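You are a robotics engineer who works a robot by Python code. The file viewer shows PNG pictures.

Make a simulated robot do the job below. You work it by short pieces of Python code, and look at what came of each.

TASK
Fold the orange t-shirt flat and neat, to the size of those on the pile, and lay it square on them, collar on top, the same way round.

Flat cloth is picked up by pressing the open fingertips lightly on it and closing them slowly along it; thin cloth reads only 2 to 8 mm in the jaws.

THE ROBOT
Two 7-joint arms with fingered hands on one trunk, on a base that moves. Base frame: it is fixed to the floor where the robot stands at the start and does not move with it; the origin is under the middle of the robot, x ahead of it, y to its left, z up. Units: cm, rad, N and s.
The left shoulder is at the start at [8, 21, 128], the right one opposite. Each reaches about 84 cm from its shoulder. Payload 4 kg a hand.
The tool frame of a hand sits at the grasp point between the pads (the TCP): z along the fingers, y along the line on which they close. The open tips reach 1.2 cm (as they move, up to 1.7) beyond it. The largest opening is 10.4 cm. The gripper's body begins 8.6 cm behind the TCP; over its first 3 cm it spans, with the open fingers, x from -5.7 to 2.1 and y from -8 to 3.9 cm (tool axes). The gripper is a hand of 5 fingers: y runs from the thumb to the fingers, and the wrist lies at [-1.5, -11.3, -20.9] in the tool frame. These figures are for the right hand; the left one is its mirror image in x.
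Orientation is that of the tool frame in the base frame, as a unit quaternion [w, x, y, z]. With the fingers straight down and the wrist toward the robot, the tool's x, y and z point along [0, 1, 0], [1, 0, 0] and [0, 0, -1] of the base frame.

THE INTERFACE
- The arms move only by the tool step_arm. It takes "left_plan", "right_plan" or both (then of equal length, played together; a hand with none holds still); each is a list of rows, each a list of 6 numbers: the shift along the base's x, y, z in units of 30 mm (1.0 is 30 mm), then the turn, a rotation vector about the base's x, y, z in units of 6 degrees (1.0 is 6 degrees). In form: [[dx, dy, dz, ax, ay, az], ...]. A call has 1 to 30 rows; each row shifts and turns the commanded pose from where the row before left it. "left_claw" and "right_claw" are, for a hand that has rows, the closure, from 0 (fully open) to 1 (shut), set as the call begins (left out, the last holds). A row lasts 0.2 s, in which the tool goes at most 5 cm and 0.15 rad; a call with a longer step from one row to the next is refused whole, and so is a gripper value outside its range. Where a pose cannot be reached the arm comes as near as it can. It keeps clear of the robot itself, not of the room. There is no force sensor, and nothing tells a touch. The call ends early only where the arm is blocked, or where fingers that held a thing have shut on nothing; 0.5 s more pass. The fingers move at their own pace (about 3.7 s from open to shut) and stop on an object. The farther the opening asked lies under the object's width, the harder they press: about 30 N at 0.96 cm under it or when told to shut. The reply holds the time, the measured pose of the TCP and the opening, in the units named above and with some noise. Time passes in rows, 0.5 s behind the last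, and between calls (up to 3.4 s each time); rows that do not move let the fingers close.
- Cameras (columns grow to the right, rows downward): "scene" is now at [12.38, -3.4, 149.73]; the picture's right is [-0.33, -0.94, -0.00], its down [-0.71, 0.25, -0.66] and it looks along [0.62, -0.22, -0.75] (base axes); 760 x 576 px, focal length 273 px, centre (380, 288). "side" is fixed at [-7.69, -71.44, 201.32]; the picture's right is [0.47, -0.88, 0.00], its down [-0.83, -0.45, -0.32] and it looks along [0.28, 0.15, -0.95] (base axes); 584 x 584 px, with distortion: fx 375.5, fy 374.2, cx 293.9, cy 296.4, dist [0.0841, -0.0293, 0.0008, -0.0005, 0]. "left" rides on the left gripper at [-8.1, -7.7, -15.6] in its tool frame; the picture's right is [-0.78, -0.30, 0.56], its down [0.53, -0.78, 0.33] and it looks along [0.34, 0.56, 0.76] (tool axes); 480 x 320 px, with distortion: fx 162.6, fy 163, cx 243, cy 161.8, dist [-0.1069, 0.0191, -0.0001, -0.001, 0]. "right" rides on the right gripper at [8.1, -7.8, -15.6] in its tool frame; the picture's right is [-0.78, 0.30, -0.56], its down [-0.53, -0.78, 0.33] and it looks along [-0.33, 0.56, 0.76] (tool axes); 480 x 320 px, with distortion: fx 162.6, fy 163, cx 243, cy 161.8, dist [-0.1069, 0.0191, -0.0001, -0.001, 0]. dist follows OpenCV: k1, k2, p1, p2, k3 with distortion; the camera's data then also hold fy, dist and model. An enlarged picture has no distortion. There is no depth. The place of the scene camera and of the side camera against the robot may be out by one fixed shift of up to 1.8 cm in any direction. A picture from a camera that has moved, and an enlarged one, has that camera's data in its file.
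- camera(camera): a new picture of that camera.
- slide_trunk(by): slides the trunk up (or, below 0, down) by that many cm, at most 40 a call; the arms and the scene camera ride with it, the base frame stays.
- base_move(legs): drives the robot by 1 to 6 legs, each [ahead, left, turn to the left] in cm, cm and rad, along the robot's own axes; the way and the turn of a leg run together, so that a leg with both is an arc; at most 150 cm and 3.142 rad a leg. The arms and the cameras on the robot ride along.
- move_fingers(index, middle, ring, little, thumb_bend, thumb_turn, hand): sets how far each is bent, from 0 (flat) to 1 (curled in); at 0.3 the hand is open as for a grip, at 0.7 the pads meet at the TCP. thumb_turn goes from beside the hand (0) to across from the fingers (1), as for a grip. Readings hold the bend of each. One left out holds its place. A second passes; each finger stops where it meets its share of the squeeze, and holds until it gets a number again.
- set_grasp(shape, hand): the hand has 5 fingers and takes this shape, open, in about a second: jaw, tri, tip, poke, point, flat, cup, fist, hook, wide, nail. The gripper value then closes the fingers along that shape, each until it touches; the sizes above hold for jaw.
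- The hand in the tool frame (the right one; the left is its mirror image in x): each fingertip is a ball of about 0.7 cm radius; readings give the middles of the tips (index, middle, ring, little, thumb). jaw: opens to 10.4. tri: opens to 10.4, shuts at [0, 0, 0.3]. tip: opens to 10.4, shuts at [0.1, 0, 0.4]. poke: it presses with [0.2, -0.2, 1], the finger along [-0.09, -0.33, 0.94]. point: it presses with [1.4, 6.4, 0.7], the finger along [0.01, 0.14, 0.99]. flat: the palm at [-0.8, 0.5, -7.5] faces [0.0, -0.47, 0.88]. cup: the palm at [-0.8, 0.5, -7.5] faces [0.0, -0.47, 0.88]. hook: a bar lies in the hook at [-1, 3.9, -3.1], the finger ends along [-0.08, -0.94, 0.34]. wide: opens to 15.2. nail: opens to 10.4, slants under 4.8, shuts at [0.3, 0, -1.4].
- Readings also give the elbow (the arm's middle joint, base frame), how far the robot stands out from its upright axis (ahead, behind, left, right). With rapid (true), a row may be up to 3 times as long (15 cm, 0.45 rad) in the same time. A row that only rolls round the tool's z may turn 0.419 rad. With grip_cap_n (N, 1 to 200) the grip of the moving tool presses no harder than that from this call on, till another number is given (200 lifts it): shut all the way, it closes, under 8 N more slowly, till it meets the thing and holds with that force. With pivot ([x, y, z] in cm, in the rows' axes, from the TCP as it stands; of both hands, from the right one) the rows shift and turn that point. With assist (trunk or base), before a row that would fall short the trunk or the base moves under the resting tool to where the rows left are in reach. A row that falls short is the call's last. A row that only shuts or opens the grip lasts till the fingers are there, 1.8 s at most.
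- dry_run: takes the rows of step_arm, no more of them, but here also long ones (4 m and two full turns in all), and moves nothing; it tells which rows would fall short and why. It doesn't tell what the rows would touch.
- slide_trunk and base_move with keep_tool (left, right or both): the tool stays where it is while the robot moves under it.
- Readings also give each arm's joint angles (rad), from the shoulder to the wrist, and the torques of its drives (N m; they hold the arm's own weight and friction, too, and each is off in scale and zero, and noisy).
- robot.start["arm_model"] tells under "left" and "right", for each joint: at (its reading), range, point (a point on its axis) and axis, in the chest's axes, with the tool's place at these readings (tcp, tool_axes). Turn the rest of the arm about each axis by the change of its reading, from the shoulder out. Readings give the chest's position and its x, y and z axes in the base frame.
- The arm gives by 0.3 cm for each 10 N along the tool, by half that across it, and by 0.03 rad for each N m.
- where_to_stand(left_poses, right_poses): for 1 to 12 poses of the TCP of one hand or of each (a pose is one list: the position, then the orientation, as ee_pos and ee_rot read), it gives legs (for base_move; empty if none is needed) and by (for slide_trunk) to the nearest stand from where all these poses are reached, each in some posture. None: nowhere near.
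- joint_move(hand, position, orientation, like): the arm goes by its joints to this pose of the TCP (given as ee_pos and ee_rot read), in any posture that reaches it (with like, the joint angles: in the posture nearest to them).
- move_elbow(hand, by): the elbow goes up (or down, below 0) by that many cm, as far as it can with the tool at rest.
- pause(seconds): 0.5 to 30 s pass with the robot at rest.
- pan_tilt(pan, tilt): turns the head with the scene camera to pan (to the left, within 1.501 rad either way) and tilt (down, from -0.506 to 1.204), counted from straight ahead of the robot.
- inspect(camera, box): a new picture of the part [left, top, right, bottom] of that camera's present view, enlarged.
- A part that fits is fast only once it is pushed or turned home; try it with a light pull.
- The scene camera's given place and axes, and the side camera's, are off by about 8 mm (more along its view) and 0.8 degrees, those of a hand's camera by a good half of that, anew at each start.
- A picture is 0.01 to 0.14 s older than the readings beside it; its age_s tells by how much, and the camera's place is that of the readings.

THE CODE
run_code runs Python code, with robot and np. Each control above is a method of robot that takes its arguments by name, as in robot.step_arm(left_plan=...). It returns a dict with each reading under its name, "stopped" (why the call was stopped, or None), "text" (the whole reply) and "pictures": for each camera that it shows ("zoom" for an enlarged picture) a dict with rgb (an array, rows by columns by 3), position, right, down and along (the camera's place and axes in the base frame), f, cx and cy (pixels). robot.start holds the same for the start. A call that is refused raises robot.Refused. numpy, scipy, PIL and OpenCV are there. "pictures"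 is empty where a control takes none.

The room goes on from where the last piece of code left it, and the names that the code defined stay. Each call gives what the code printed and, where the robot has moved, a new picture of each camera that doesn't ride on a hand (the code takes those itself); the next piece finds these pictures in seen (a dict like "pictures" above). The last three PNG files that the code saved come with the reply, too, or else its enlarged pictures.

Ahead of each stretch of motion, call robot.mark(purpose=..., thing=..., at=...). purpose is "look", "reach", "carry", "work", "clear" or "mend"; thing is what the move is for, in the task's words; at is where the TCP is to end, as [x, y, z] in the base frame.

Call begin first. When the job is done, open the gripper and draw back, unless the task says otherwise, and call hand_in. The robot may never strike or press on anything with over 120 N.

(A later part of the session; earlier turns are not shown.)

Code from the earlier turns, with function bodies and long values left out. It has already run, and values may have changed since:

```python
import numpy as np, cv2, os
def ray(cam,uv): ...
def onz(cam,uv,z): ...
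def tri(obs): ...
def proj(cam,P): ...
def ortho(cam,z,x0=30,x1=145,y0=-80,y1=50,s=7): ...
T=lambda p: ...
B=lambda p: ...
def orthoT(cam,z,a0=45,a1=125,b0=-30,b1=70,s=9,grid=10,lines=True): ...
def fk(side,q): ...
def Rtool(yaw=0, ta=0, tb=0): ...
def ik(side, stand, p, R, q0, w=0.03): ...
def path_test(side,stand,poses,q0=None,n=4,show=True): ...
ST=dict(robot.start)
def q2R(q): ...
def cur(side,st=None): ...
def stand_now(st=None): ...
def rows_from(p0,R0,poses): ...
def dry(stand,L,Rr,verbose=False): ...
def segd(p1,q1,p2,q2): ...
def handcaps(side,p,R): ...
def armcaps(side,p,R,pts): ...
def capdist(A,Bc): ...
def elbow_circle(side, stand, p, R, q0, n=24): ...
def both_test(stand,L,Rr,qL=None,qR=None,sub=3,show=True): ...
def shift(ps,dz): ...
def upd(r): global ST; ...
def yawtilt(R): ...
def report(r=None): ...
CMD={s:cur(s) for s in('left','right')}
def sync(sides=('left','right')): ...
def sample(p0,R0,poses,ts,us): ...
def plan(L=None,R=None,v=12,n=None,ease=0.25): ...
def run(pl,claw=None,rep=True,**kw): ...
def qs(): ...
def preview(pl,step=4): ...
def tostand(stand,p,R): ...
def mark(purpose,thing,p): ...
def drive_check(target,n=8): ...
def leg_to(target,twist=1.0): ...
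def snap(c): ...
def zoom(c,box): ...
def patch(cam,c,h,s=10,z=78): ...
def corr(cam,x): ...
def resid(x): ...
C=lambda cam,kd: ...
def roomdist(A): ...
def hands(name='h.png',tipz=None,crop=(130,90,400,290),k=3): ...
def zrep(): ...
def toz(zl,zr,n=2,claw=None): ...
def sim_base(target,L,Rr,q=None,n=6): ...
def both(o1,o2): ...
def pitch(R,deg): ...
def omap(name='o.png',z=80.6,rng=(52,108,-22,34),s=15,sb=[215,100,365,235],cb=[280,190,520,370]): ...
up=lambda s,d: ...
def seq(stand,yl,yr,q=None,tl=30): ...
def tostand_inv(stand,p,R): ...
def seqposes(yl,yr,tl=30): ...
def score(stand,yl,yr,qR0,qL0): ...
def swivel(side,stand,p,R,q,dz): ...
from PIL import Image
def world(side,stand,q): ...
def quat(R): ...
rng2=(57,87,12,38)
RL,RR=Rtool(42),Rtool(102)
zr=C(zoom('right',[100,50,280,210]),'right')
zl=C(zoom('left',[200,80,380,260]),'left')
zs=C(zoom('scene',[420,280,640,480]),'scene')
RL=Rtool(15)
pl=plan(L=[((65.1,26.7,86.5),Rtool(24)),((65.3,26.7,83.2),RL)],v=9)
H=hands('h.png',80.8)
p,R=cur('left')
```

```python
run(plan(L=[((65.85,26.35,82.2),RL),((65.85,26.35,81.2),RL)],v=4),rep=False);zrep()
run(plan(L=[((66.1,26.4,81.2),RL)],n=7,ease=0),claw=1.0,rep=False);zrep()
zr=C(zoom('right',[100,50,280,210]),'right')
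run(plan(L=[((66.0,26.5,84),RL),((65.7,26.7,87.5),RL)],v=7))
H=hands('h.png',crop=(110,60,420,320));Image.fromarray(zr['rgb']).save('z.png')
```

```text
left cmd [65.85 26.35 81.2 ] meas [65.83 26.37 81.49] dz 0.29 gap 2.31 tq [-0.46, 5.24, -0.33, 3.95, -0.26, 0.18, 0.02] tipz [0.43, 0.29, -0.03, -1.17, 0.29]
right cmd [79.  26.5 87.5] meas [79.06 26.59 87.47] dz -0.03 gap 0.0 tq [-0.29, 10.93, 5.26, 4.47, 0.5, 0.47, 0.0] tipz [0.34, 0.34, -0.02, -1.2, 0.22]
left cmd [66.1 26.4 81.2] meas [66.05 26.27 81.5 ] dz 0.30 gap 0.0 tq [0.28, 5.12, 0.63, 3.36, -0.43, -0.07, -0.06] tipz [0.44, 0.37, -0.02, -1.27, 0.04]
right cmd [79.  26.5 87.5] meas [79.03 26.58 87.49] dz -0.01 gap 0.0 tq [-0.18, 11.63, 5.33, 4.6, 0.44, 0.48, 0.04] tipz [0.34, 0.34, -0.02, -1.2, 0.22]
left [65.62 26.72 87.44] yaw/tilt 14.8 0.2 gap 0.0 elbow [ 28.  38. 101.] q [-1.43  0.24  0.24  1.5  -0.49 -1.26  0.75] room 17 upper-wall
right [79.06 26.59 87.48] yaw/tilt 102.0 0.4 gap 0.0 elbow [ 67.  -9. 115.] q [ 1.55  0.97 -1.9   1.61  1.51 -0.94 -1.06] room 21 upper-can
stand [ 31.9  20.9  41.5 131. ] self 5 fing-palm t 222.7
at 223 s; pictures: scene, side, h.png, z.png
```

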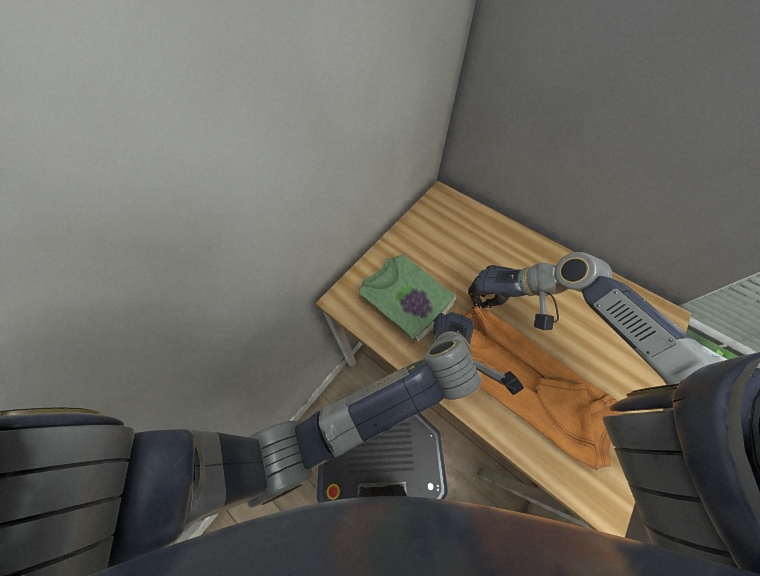

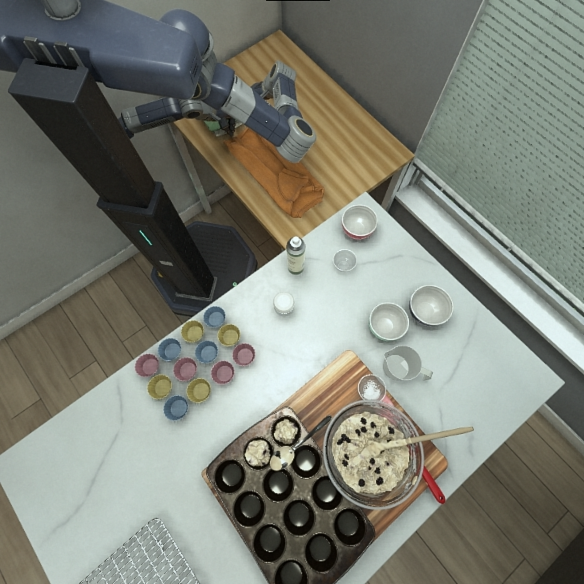

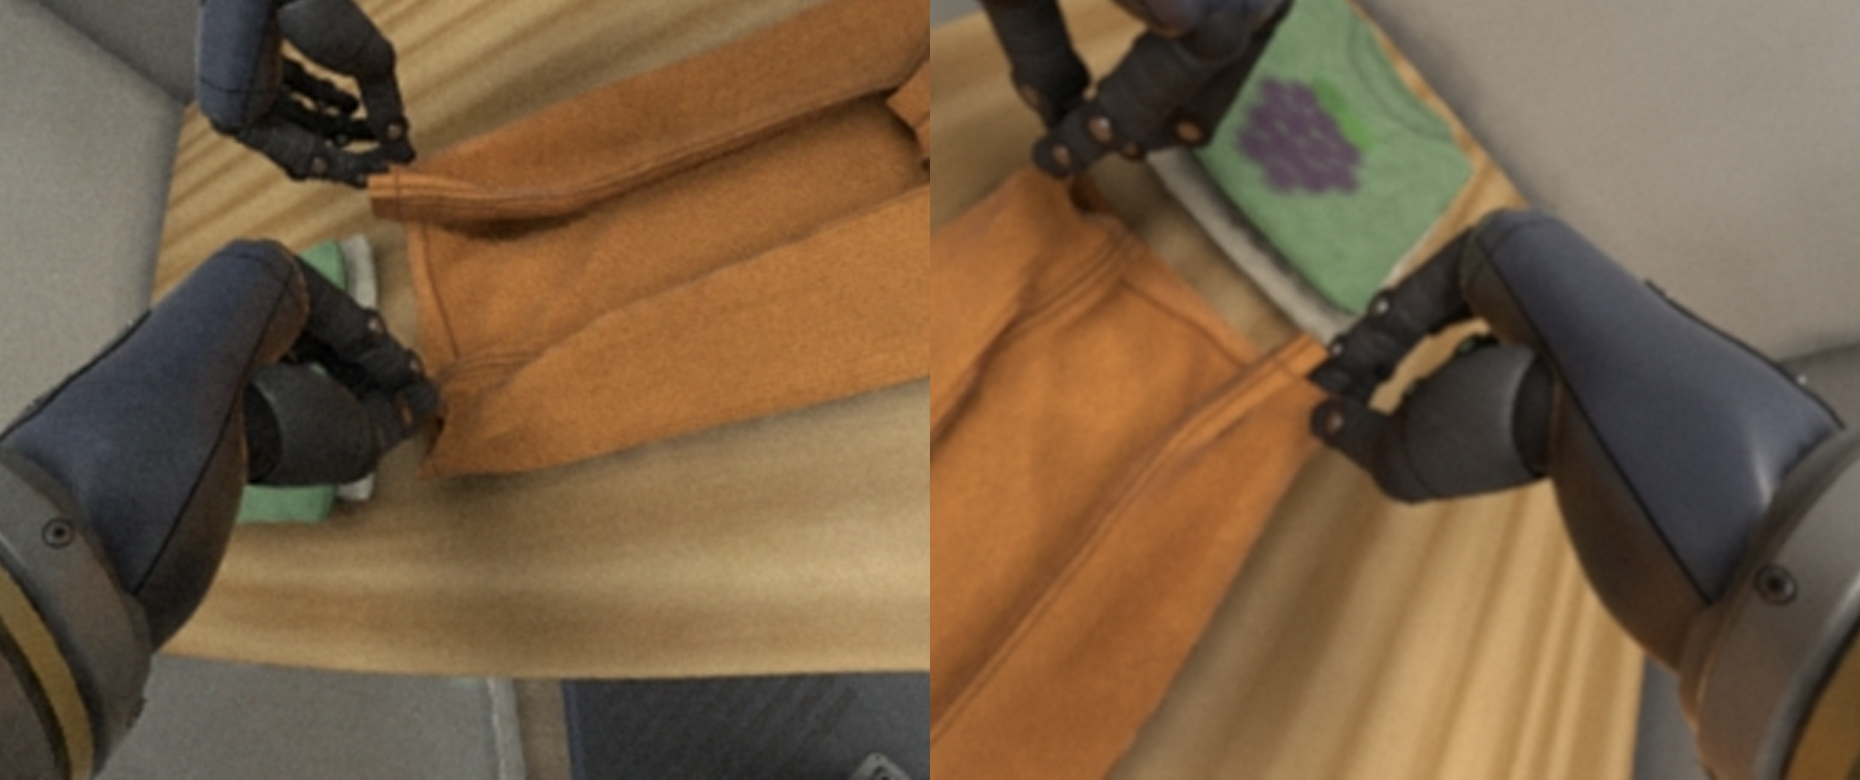

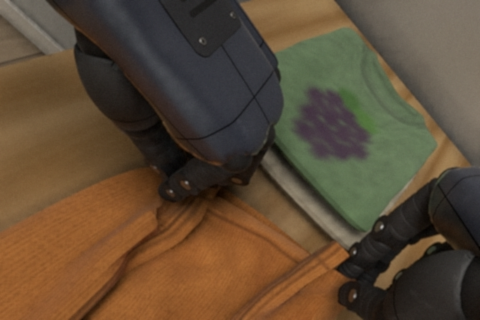

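```python
for k,v in ST.items():
    if 'finger' in k or 'bend' in k or 'grip' in k or 'claw' in k: print(k,v)
zr=C(zoom('right',[100,70,220,170]),'right');zl=C(zoom('left',[200,150,320,250]),'left')
print(zr['rgb'].shape)
Image.fromarray(np.hstack([cv2.resize(z['rgb'],None,fx=2,fy=2,interpolation=cv2.INTER_CUBIC) for z in (zr,zl)])).save('z.png')
Image.fromarray(np.hstack([orthoT(H[c],80.7,*rng2,24,5) for c in H])).save('o.png')
zs=C(zoom('scene',[410,290,500,370]),'scene');Image.fromarray(zs['rgb']).save('z2.png')
```

```text
left_finger_gap 0.0
left_bend [0.71, 0.7, 0.71, 0.71, 0.7, 1.0]
left_fingertips [[-0.67, 0.37, 0.36], [1.22, 0.54, 0.49], [2.76, 0.33, -0.03], [4.29, 0.61, -1.16], [0.3, 0.12, 0.15]]
right_finger_gap 0.0
right_bend [0.7, 0.71, 0.72, 0.72, 0.68, 1.0]
right_fingertips [[0.73, 0.4, 0.34], [-0.74, 0.25, 0.34], [-2.76, -0.11, -0.02], [-4.34, 0.17, -1.2], [-0.06, -0.78, 0.22]]
(320, 480, 3)
at 223 s; pictures: z.png, o.png, z2.png
```

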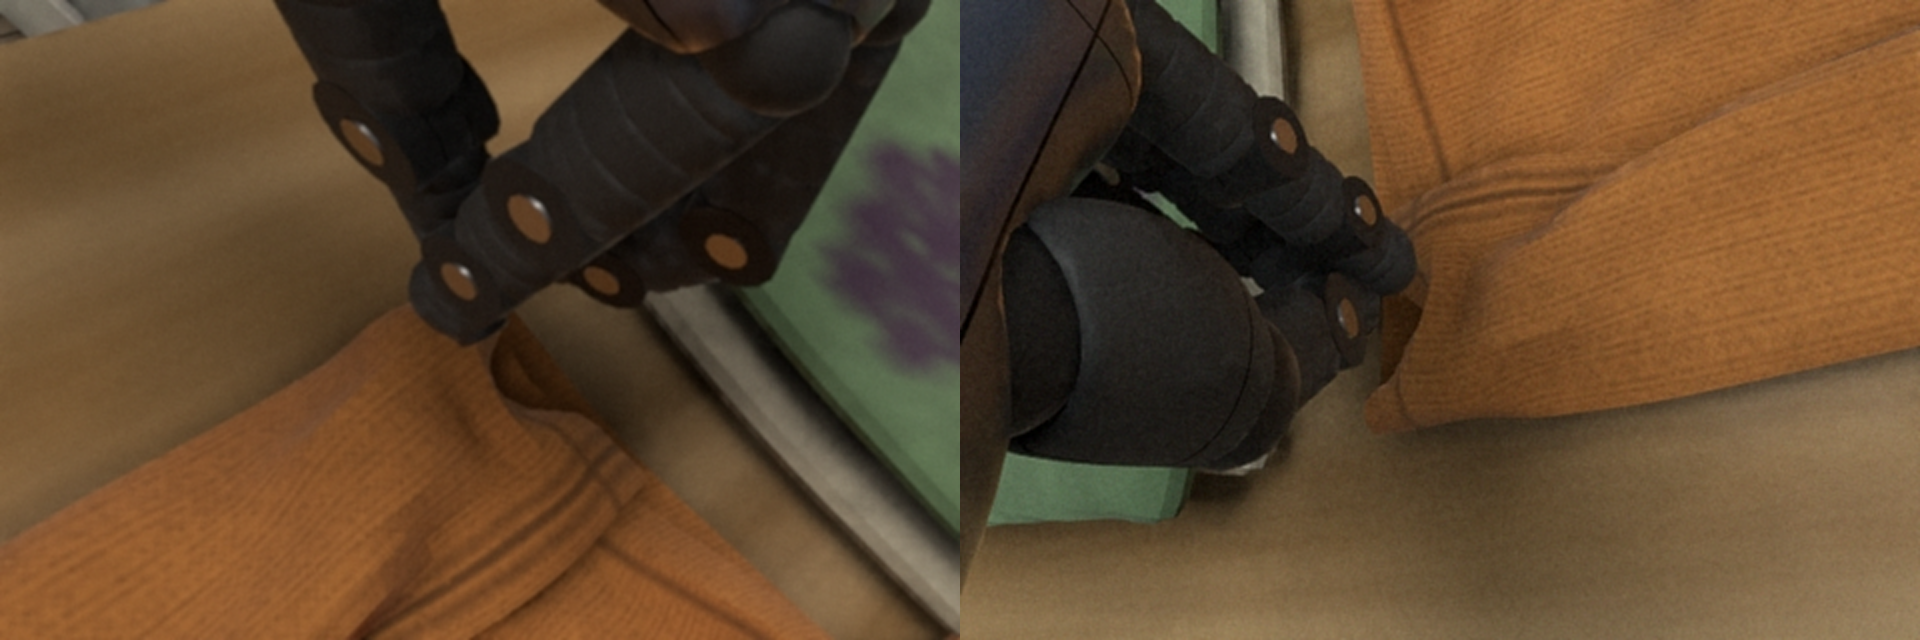

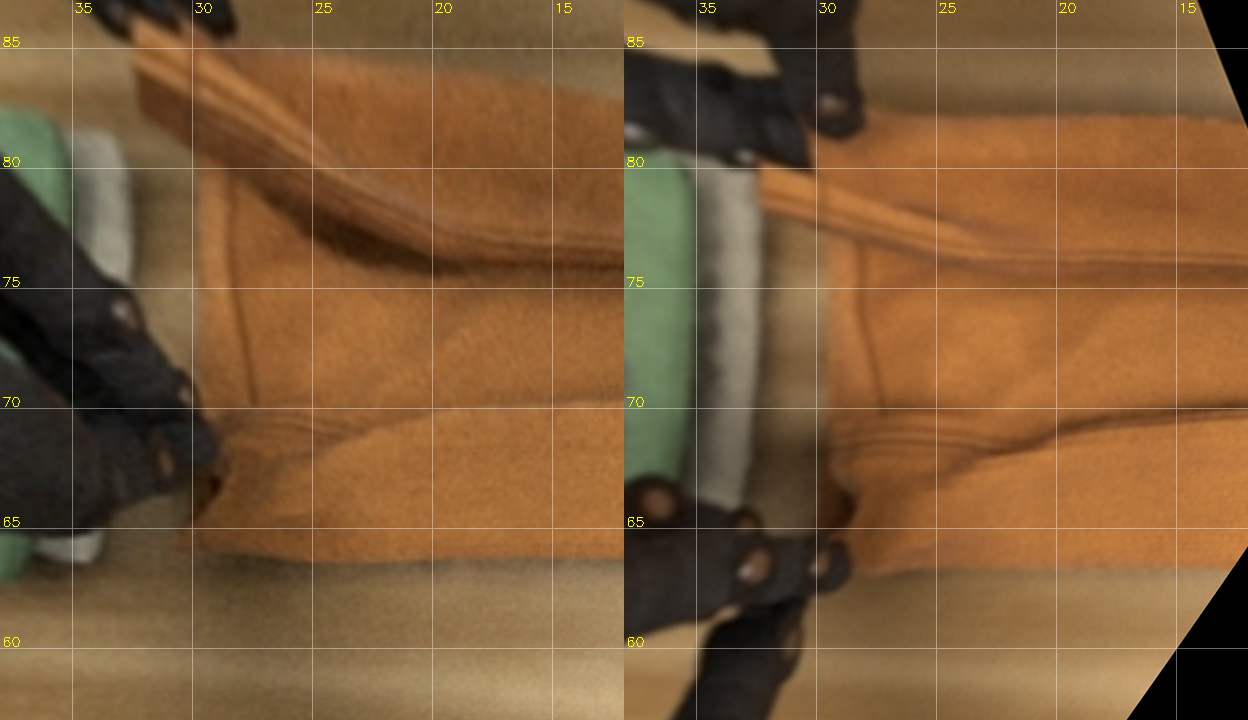

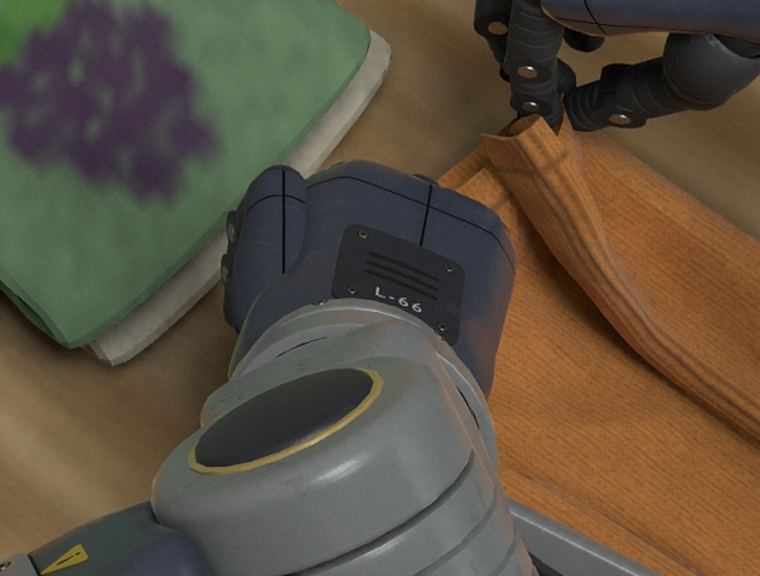

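```python
for yl,tb in ((75,15),(80,18),(85,20)):
    print(yl,tb)
    RL_=Rtool(yl);RR_=Rtool(102,0,tb)
    both_test(stand_now(),[((65.5,27,87),Rtool(45)),((65.5,27,81.3),RL_),((65.3,27,87.5),RL_),((65,38,95),RL_),((65,45,97),RL_),((65.5,51,85.5),RL_)],
      [((79,26.5,86.5),Rtool(102,0,tb/2)),((79,26.5,85.5),RR_),((79,26.5,87.5),RR_),((79,38,95),RR_),((79.3,45,97),RR_),((79.5,50,85.5),RR_)],*qs())
```

```text
75 15
L [66. 27. 87.] e0.0 elb [ 31.  35. 103.] 17 upper-wall | R [79. 26. 86.] e0.0 elb [ 68.  -8. 114.] 22 upper-bowl | self 4 cam-cam q6 -1.5 -1.0
L [66. 27. 81.] e0.0 elb [ 35.  31. 105.] 17 upper-wall | R [79. 26. 86.] e0.0 elb [ 69.  -6. 113.] 22 upper-bowl | self 2 cam-cam q6 -1.6 -1.1
L [65. 27. 88.] e0.0 elb [ 35.  30. 105.] 17 upper-wall | R [79. 26. 88.] e0.0 elb [ 69.  -7. 114.] 22 upper-bowl | self -0 cam-cam q6 -1.7 -1.2
L [65. 38. 95.] e0.0 elb [ 34.  34. 104.] 17 upper-wall | R [79. 38. 95.] e0.0 elb [ 76.  -0. 117.] 19 fing-wall | self 0 cam-cam q6 -1.8 -1.1
L [65. 45. 97.] e0.0 elb [ 34.  35. 104.] 12 fing-wall | R [79. 45. 97.] e0.0 elb [ 78.   6. 118.] 12 fing-wall | self 1 cam-cam q6 -1.8 -1.1
L [66. 51. 86.] e0.0 elb [ 31.  38. 102.] 6 fing-wall | R [80. 50. 86.] e0.0 elb [ 76.  13. 114.] 7 fing-wall | self 0 cam-cam q6 -1.4 -0.9
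80 18
L [66. 27. 87.] e0.0 elb [ 31.  35. 103.] 17 upper-wall | R [79. 26. 86.] e0.0 elb [ 68.  -7. 114.] 22 upper-bowl | self 4 cam-cam q6 -1.5 -1.1
L [66. 27. 81.] e0.0 elb [ 36.  30. 106.] 17 upper-wall | R [79. 26. 86.] e0.0 elb [ 70.  -5. 113.] 23 upper-bowl | self 2 cam-cam q6 -1.6 -1.2
L [65. 27. 88.] e0.0 elb [ 35.  30. 106.] 17 upper-wall | R [79. 26. 88.] e0.0 elb [ 70.  -6. 114.] 23 upper-bowl | self 0 cam-cam q6 -1.8 -1.2
L [65. 38. 95.] e0.0 elb [ 35.  33. 104.] 17 upper-wall | R [79. 38. 95.] e0.0 elb [ 76.   0. 117.] 19 fing-wall | self 0 cam-cam q6 -1.9 -1.1
L [65. 45. 97.] e0.0 elb [ 35.  35. 104.] 12 fing-wall | R [79. 45. 97.] e0.0 elb [ 78.   6. 118.] 12 fing-wall | self 1 cam-cam q6 -1.8 -1.1
L [66. 51. 86.] e0.0 elb [ 32.  38. 103.] 6 fing-wall | R [80. 50. 86.] e0.0 elb [ 76.  14. 114.] 7 fing-wall | self 0 cam-cam q6 -1.5 -1.0
85 20
L [66. 27. 87.] e0.0 elb [ 31.  35. 103.] 17 upper-wall | R [79. 26. 86.] e0.0 elb [ 68.  -7. 114.] 22 upper-bowl | self 4 cam-cam q6 -1.5 -1.1
L [66. 27. 81.] e0.0 elb [ 37.  30. 107.] 17 upper-wall | R [79. 26. 86.] e0.0 elb [ 70.  -5. 113.] 23 upper-bowl | self 2 cam-cam q6 -1.6 -1.2
L [65. 27. 88.] e0.0 elb [ 36.  29. 107.] 17 upper-wall | R [79. 26. 88.] e0.0 elb [ 70.  -6. 114.] 23 upper-bowl | self 0 cam-cam q6 -1.8 -1.2
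L [65. 38. 95.] e0.0 elb [ 35.  33. 105.] 17 upper-wall | R [79. 38. 95.] e0.0 elb [ 76.   1. 117.] 19 fing-wall | self 0 cam-cam q6 -1.9 -1.2
L [65. 45. 97.] e0.0 elb [ 36.  35. 104.] 12 fing-wall | R [79. 45. 97.] e0.0 elb [ 78.   7. 118.] 12 fing-wall | self 1 cam-cam q6 -1.9 -1.1
L [66. 51. 86.] e0.0 elb [ 33.  37. 103.] 6 fing-wall | R [80. 50. 86.] e0.0 elb [ 76.  15. 114.] 7 fing-wall | self 0 cam-cam q6 -1.5 -1.0
at 223 s; pictures: none, as the robot has not moved
```

```python
RL=Rtool(76);RR=Rtool(102,0,22)
pl=plan(L=[((65.6,26.9,86.5),Rtool(45)),((65.6,27.0,85),Rtool(68)),((65.6,27.1,83.6),RL)],R=[((79,26.5,87.2),Rtool(102,0,14)),((79,26.5,86.8),Rtool(102,0,21)),((79,26.5,86.6),RR)],v=12)
preview(pl,3)
mark('mend','hem of the orange t-shirt',(65.6,27.1,81.3))
run(pl,claw={'left':0.745,'right':None})
H=hands('h.png',80.8)
Image.fromarray(np.hstack([orthoT(H[c],80.7,*rng2,24,5) for c in H])).save('o.png')
p,R=cur('left');print((np.array(ST['left_fingertips'])@R.T+p).round(2))
```

```text
L [66. 27. 87.] e0.0 elb [ 28.  37. 102.] 17 upper-wall | R [79. 27. 87.] e0.0 elb [ 68.  -9. 114.] 21 upper-can | self 6 fing-palm q6 -1.3 -1.0
L [66. 27. 87.] e0.0 elb [ 30.  35. 102.] 17 upper-wall | R [79. 26. 87.] e0.0 elb [ 69.  -7. 114.] 22 upper-bowl | self 6 cam-cam q6 -1.4 -1.1
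L [66. 27. 86.] e0.0 elb [ 32.  33. 103.] 17 upper-wall | R [79. 26. 87.] e0.0 elb [ 70.  -6. 114.] 23 upper-bowl | self 5 cam-cam q6 -1.5 -1.2
L [66. 27. 85.] e0.0 elb [ 34.  31. 105.] 17 upper-wall | R [79. 26. 87.] e0.0 elb [ 70.  -5. 114.] 23 upper-bowl | self 3 cam-cam q6 -1.6 -1.2
L [66. 27. 84.] e0.0 elb [ 35.  30. 106.] 17 upper-wall | R [79. 26. 87.] e0.0 elb [ 70.  -5. 113.] 23 upper-bowl | self 3 cam-cam q6 -1.6 -1.2
15 rows: every row is in reach
left [65.49 27.14 83.54] yaw/tilt 76.1 0.2 gap 2.74 elbow [ 35.  31. 105.] q [-1.51  0.6   0.36  0.92 -0.82 -1.66  1.83] room 17 upper-wall
right [79.01 26.58 86.56] yaw/tilt 101.3 21.9 gap 0.0 elbow [ 71.  -5. 114.] q [ 1.34  0.94 -1.74  1.23  1.85 -1.23 -1.19] room 23 upper-bowl
stand [ 31.9  20.9  41.5 130.9] self 3 cam-cam t 226.9
[[66.65 29.03 83.15]
 [64.9  29.35 83.19]
 [63.34 29.82 83.6 ]
 [61.89 30.42 84.76]
 [64.94 25.04 83.31]]
at 227 s; pictures: scene, side, h.png, o.png
```

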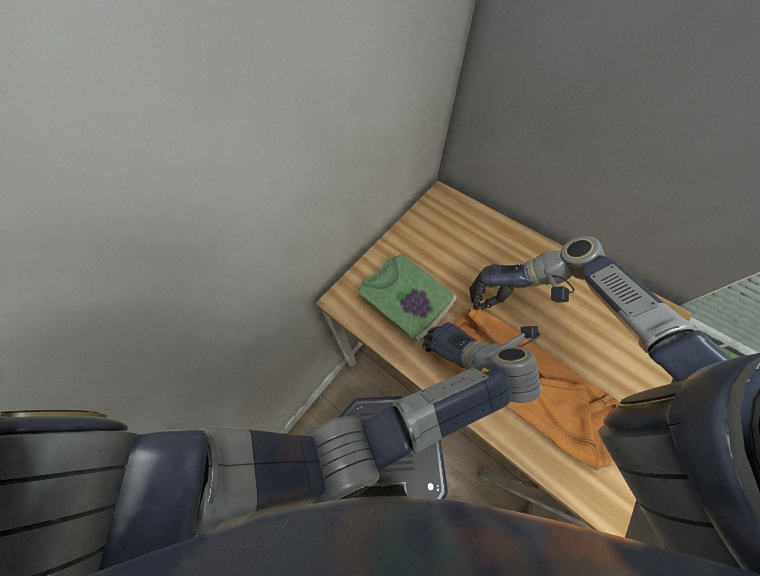

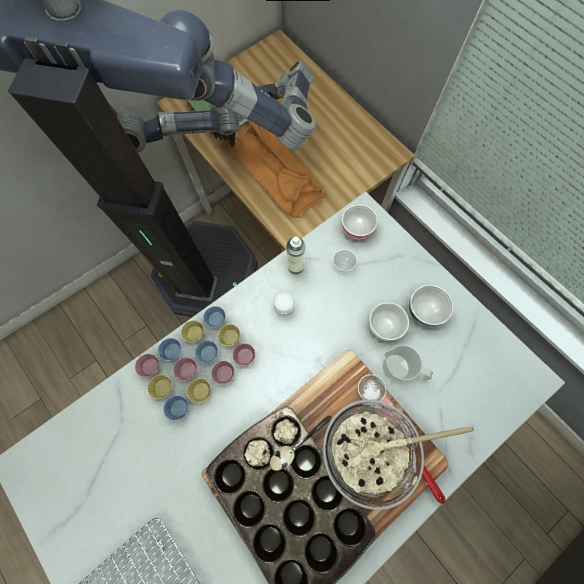

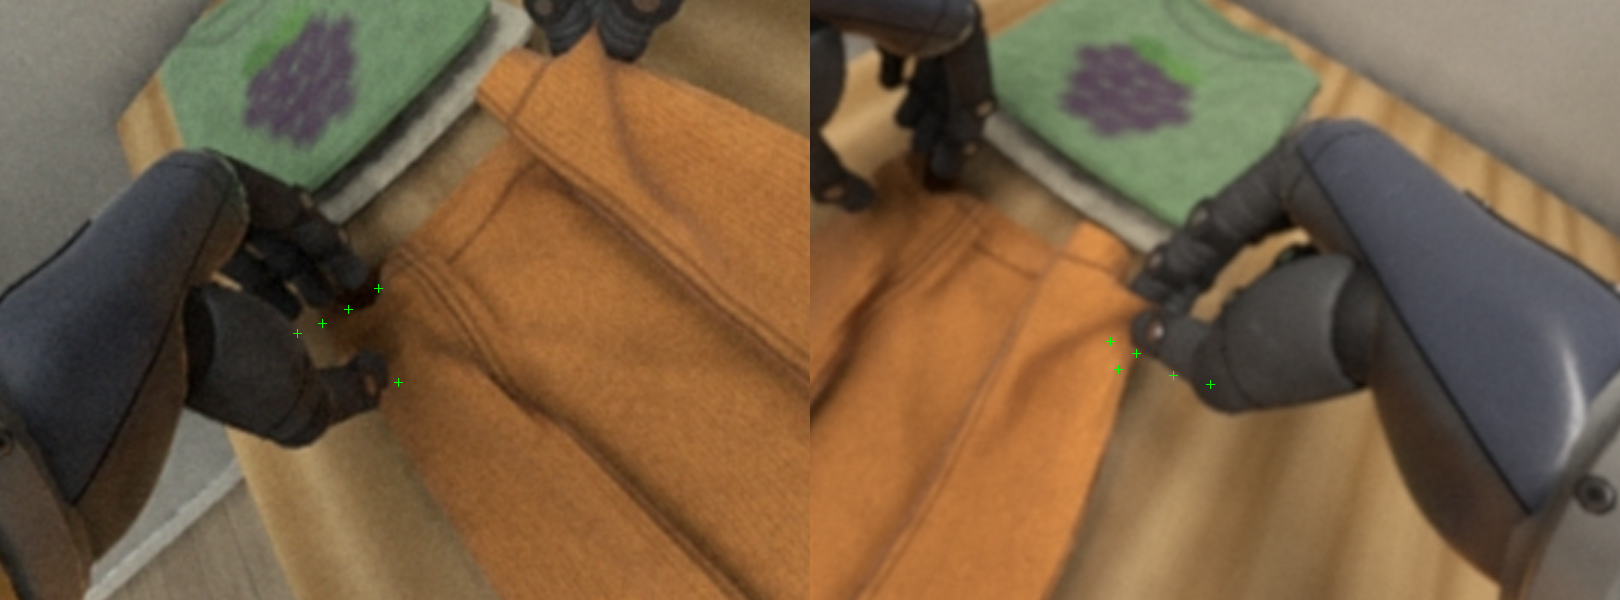

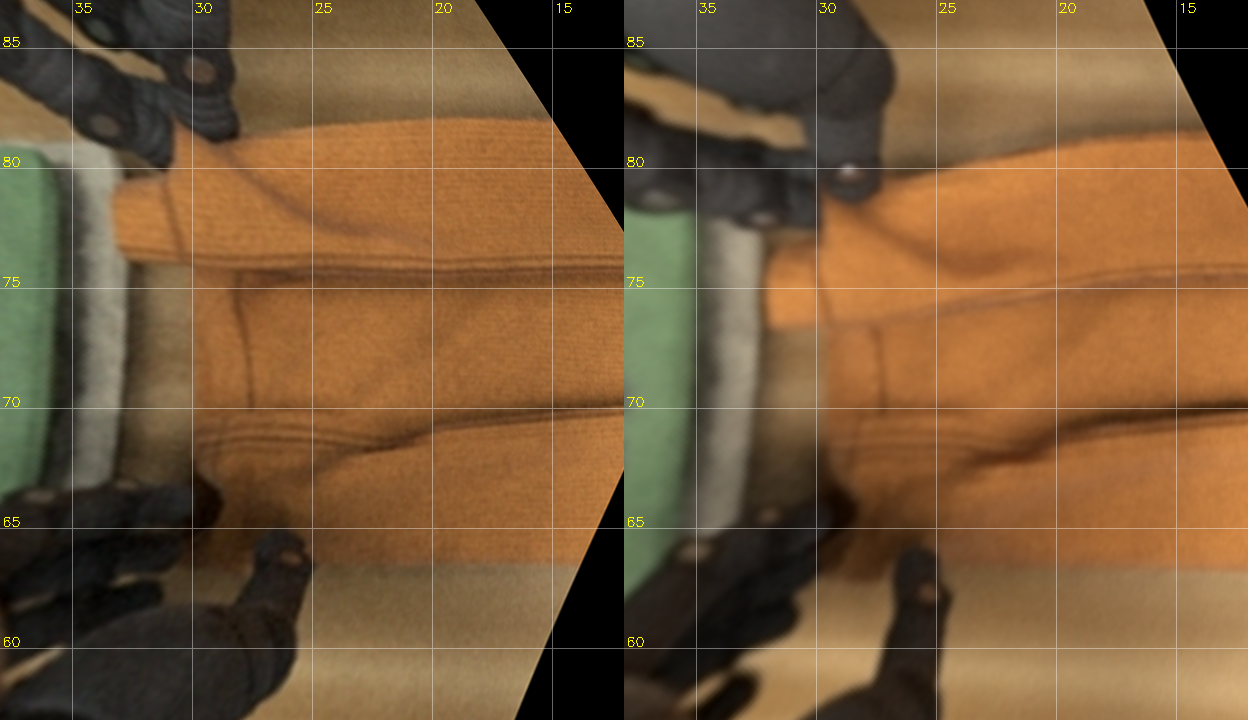

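```python
run(plan(L=[((65.6,26.95,82.2),RL),((65.6,26.95,81.2),RL)],v=4),rep=False);zrep()
run({'left':[CMD['left']]*7},claw=1.0,rep=False);zrep();print(ST['left_fingertips'])
zl0=C(zoom('left',[200,130,320,230]),'left')
run(plan(L=[((65.6,27.0,83.5),RL),((65.6,27.0,86.6),Rtool(76,0,-7))],v=5))
print(ST['left_fingertips'])
H=hands('h.png',crop=(110,30,420,290))
zr=C(zoom('right',[100,70,220,170]),'right');zl=C(zoom('left',[200,130,320,230]),'left')
Image.fromarray(np.hstack([z['rgb'] for z in (zl0,zl,zr)])).save('z.png')
```

```text
left cmd [65.6  26.95 81.2 ] meas [65.51 26.99 81.44] dz 0.24 gap 2.87 tq [-0.45, 9.0, -0.22, 3.17, -0.15, -0.01, -0.05] tipz [0.31, 0.29, -0.06, -1.22, 0.24]
right cmd [79.  26.5 86.6] meas [79.   26.58 86.57] dz -0.03 gap 0.0 tq [-0.57, 13.6, 5.2, 3.94, 0.7, -0.11, 0.01] tipz [0.34, 0.34, -0.02, -1.2, 0.22]
left cmd [65.6  26.95 81.2 ] meas [65.5  26.98 81.32] dz 0.12 gap 0.33 tq [-0.62, 9.06, -0.39, 3.85, -0.19, 0.13, -0.04] tipz [0.34, 0.17, 0.07, -1.21, -0.14]
right cmd [79.  26.5 86.6] meas [79.01 26.58 86.57] dz -0.03 gap 0.0 tq [-0.13, 14.16, 4.96, 4.43, 0.68, -0.06, 0.07] tipz [0.34, 0.34, -0.02, -1.2, 0.22]
[[-1.29, 0.79, 0.34], [0.95, 0.63, 0.17], [2.64, 0.42, 0.07], [4.35, 0.57, -1.21], [-0.14, 0.11, -0.14]]
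left [65.53 27.01 86.56] yaw/tilt 76.0 6.8 gap 0.0 elbow [ 33.  32. 104.] q [-1.55  0.53  0.32  1.09 -0.84 -1.69  1.86] room 17 upper-wall
right [79.04 26.58 86.56] yaw/tilt 101.3 21.9 gap 0.0 elbow [ 71.  -5. 114.] q [ 1.34  0.94 -1.74  1.23  1.85 -1.23 -1.19] room 23 upper-bowl
stand [ 31.9  20.9  41.5 130.9] self 4 cam-cam t 232.7
[[-0.73, 0.98, 0.53], [1.21, 0.59, 0.39], [2.69, 0.06, 0.13], [4.28, 0.25, -1.16], [-0.03, 0.23, -0.14]]
at 233 s; pictures: scene, side, h.png, z.png
```

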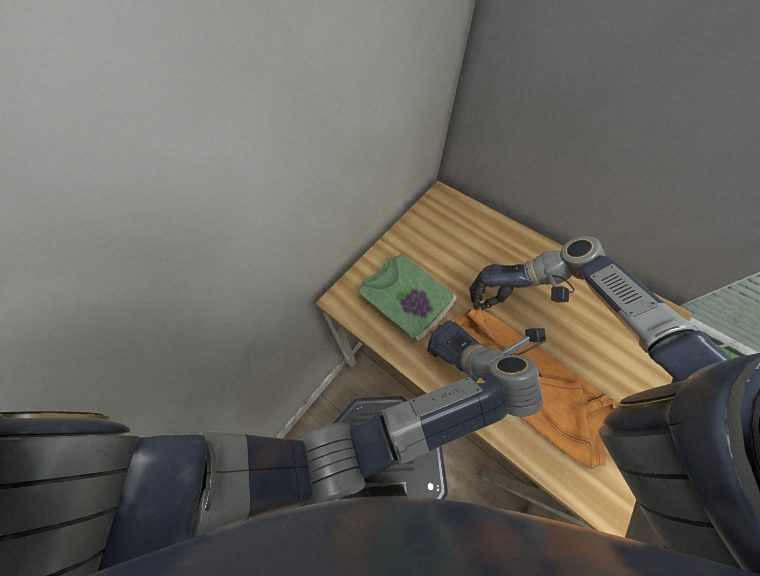

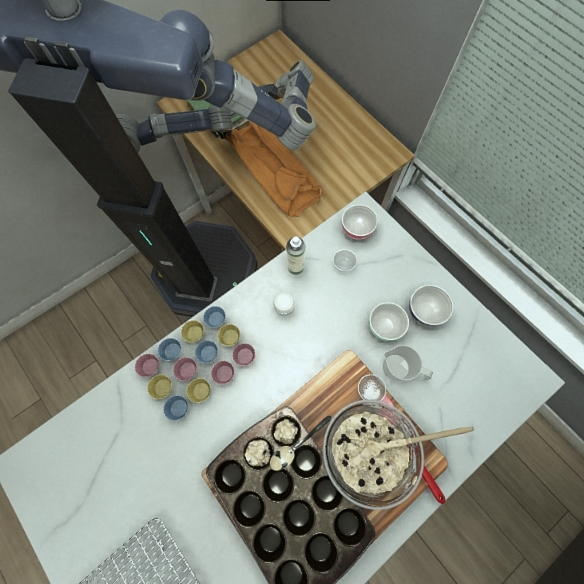

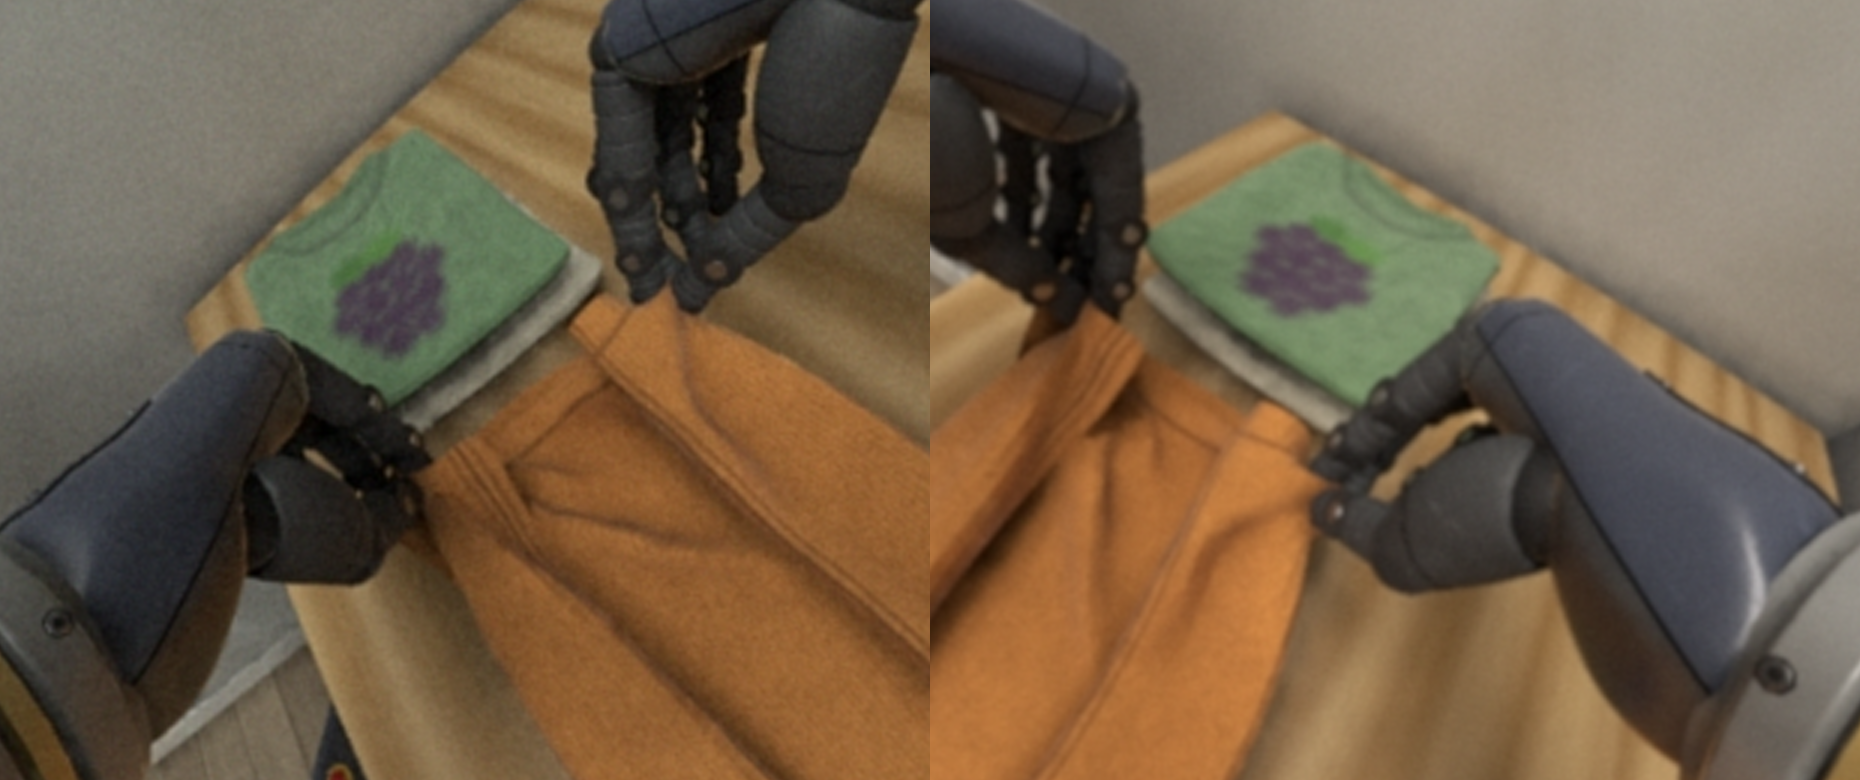

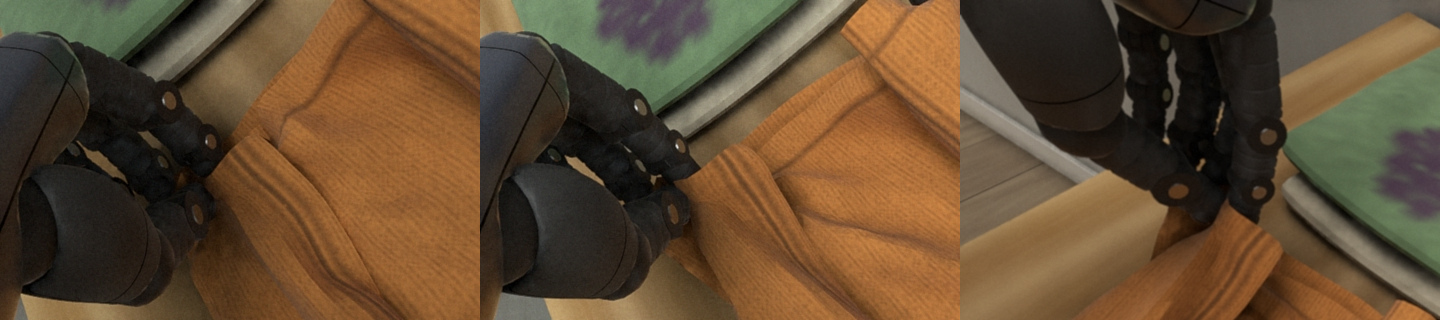

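```python
RLc=Rtool(74,0,-9);RRc=Rtool(102,0,18)
path=[(-0.2,27.5,91),(-0.6,30.5,95.5),(-1.0,36,98),(-1.0,42,98)]
pl=plan(L=[((65.4+da,b+0.6,z),RLc) for da,b,z in path],R=[((79.2+da,b,z),RRc) for da,b,z in path],v=8)
preview(pl,5)
mark('carry','orange t-shirt',(65.5,51,86))
run(pl)
H=hands('h.png',crop=(60,30,440,320),k=2)
zs=C(zoom('scene',[340,220,620,460]),'scene');Image.fromarray(zs['rgb']).save('z2.png')
zw=C(zoom('side',[190,70,330,210]),'side');Image.fromarray(zw['rgb']).save('z3.png')
```

```text
L [65. 28. 91.] e0.0 elb [ 32.  32. 104.] 17 upper-wall | R [79. 27. 91.] e0.0 elb [ 71.  -6. 115.] 23 upper-bowl | self 4 cam-cam q6 -1.7 -1.2
L [65. 33. 97.] e0.0 elb [ 32.  33. 103.] 17 upper-wall | R [78. 32. 97.] e0.0 elb [ 74.  -5. 118.] 25 fing-wall | self 4 cam-cam q6 -1.8 -1.2
L [64. 40. 98.] e0.0 elb [ 31.  35. 103.] 17 upper-wall | R [78. 39. 98.] e0.0 elb [ 77.   1. 118.] 18 fing-wall | self 4 cam-cam q6 -1.8 -1.1
L [64. 43. 98.] e0.0 elb [ 31.  36. 102.] 14 fing-wall | R [78. 42. 98.] e0.0 elb [ 78.   3. 119.] 15 fing-wall | self 4 cam-cam q6 -1.8 -1.1
19 rows: every row is in reach
left [64.36 42.62 97.95] yaw/tilt 74.2 8.8 gap 0.0 elbow [ 31.  36. 102.] q [-1.34  0.36  0.4   1.72 -0.85 -1.76  1.28] room 14 fing-wall
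right [78.21 42.09 97.98] yaw/tilt 101.5 18.1 gap 0.0 elbow [ 78.   3. 118.] q [ 0.93  1.13 -1.56  1.36  1.83 -1.1  -0.71] room 15 fing-wall
stand [ 31.9  20.9  41.5 131. ] self 4 cam-cam t 237.6
at 238 s; pictures: scene, side, h.png, z2.png, z3.png
```

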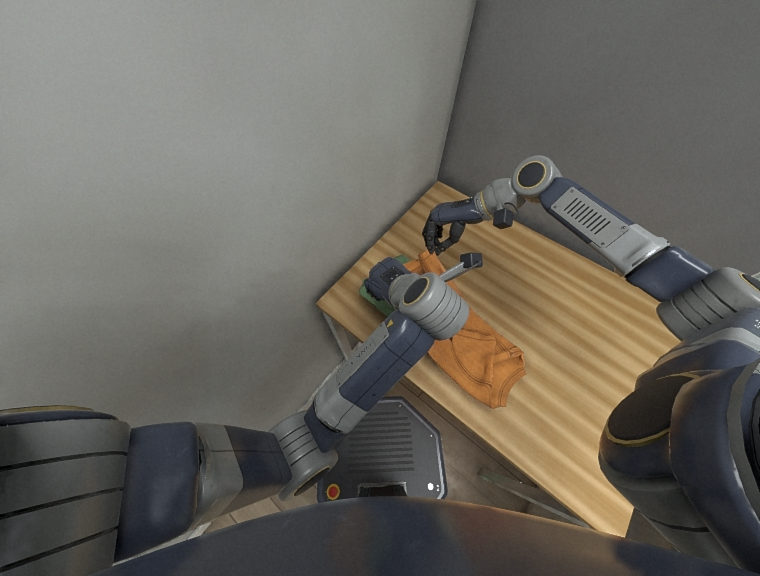

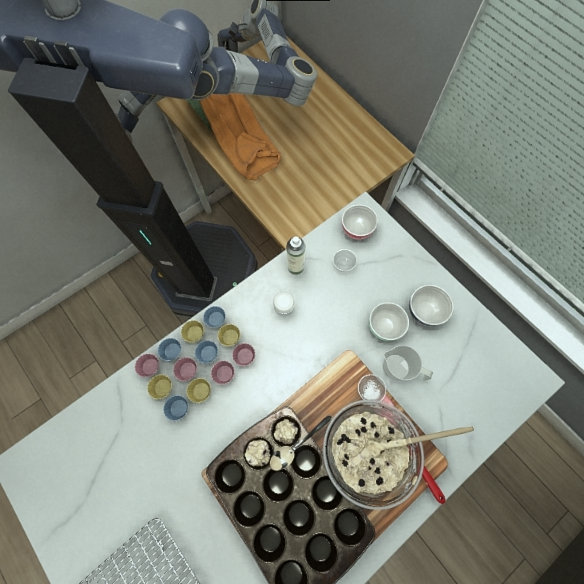

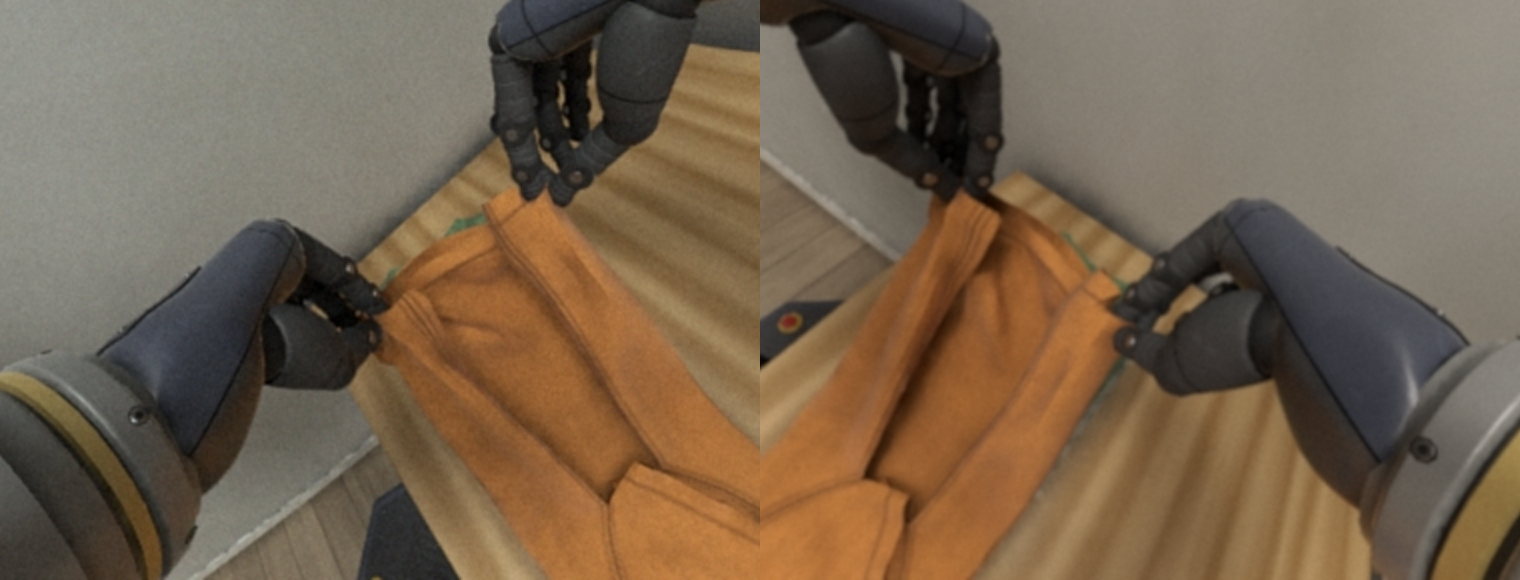

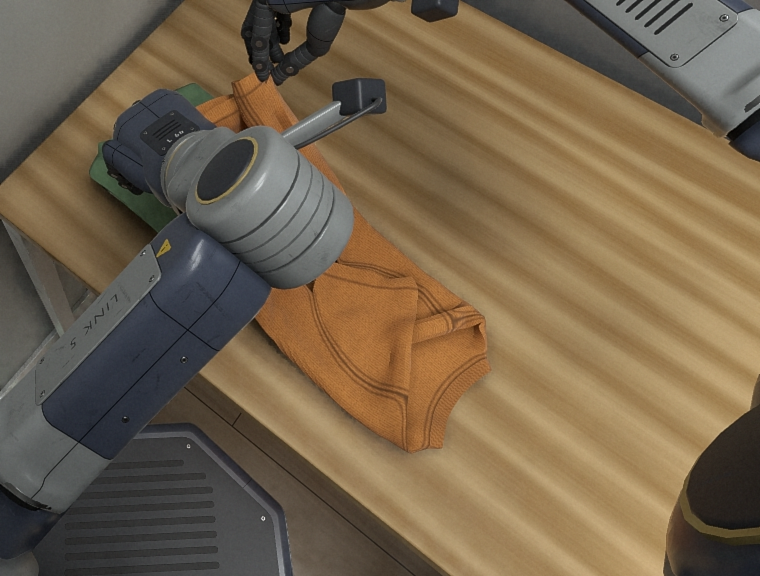

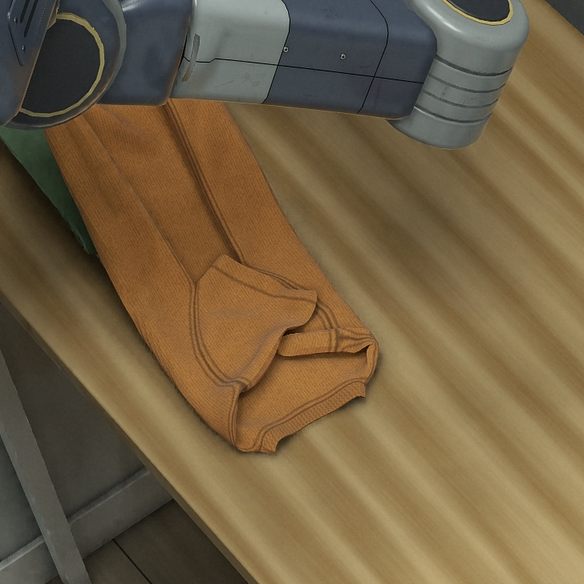

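```python
Image.fromarray(np.hstack([orthoT(c,80.7,57,87,0,45,20,5) for c in (zs,zw)])).save('o.png')
zl=C(zoom('left',[220,90,400,250]),'left');zr=C(zoom('right',[80,90,260,250]),'right')
Image.fromarray(np.hstack([cv2.resize(z['rgb'],None,fx=2,fy=2,interpolation=cv2.INTER_CUBIC) for z in (zl,zr)])).save('z.png')
```

```text
at 238 s; pictures: o.png, z.png
```

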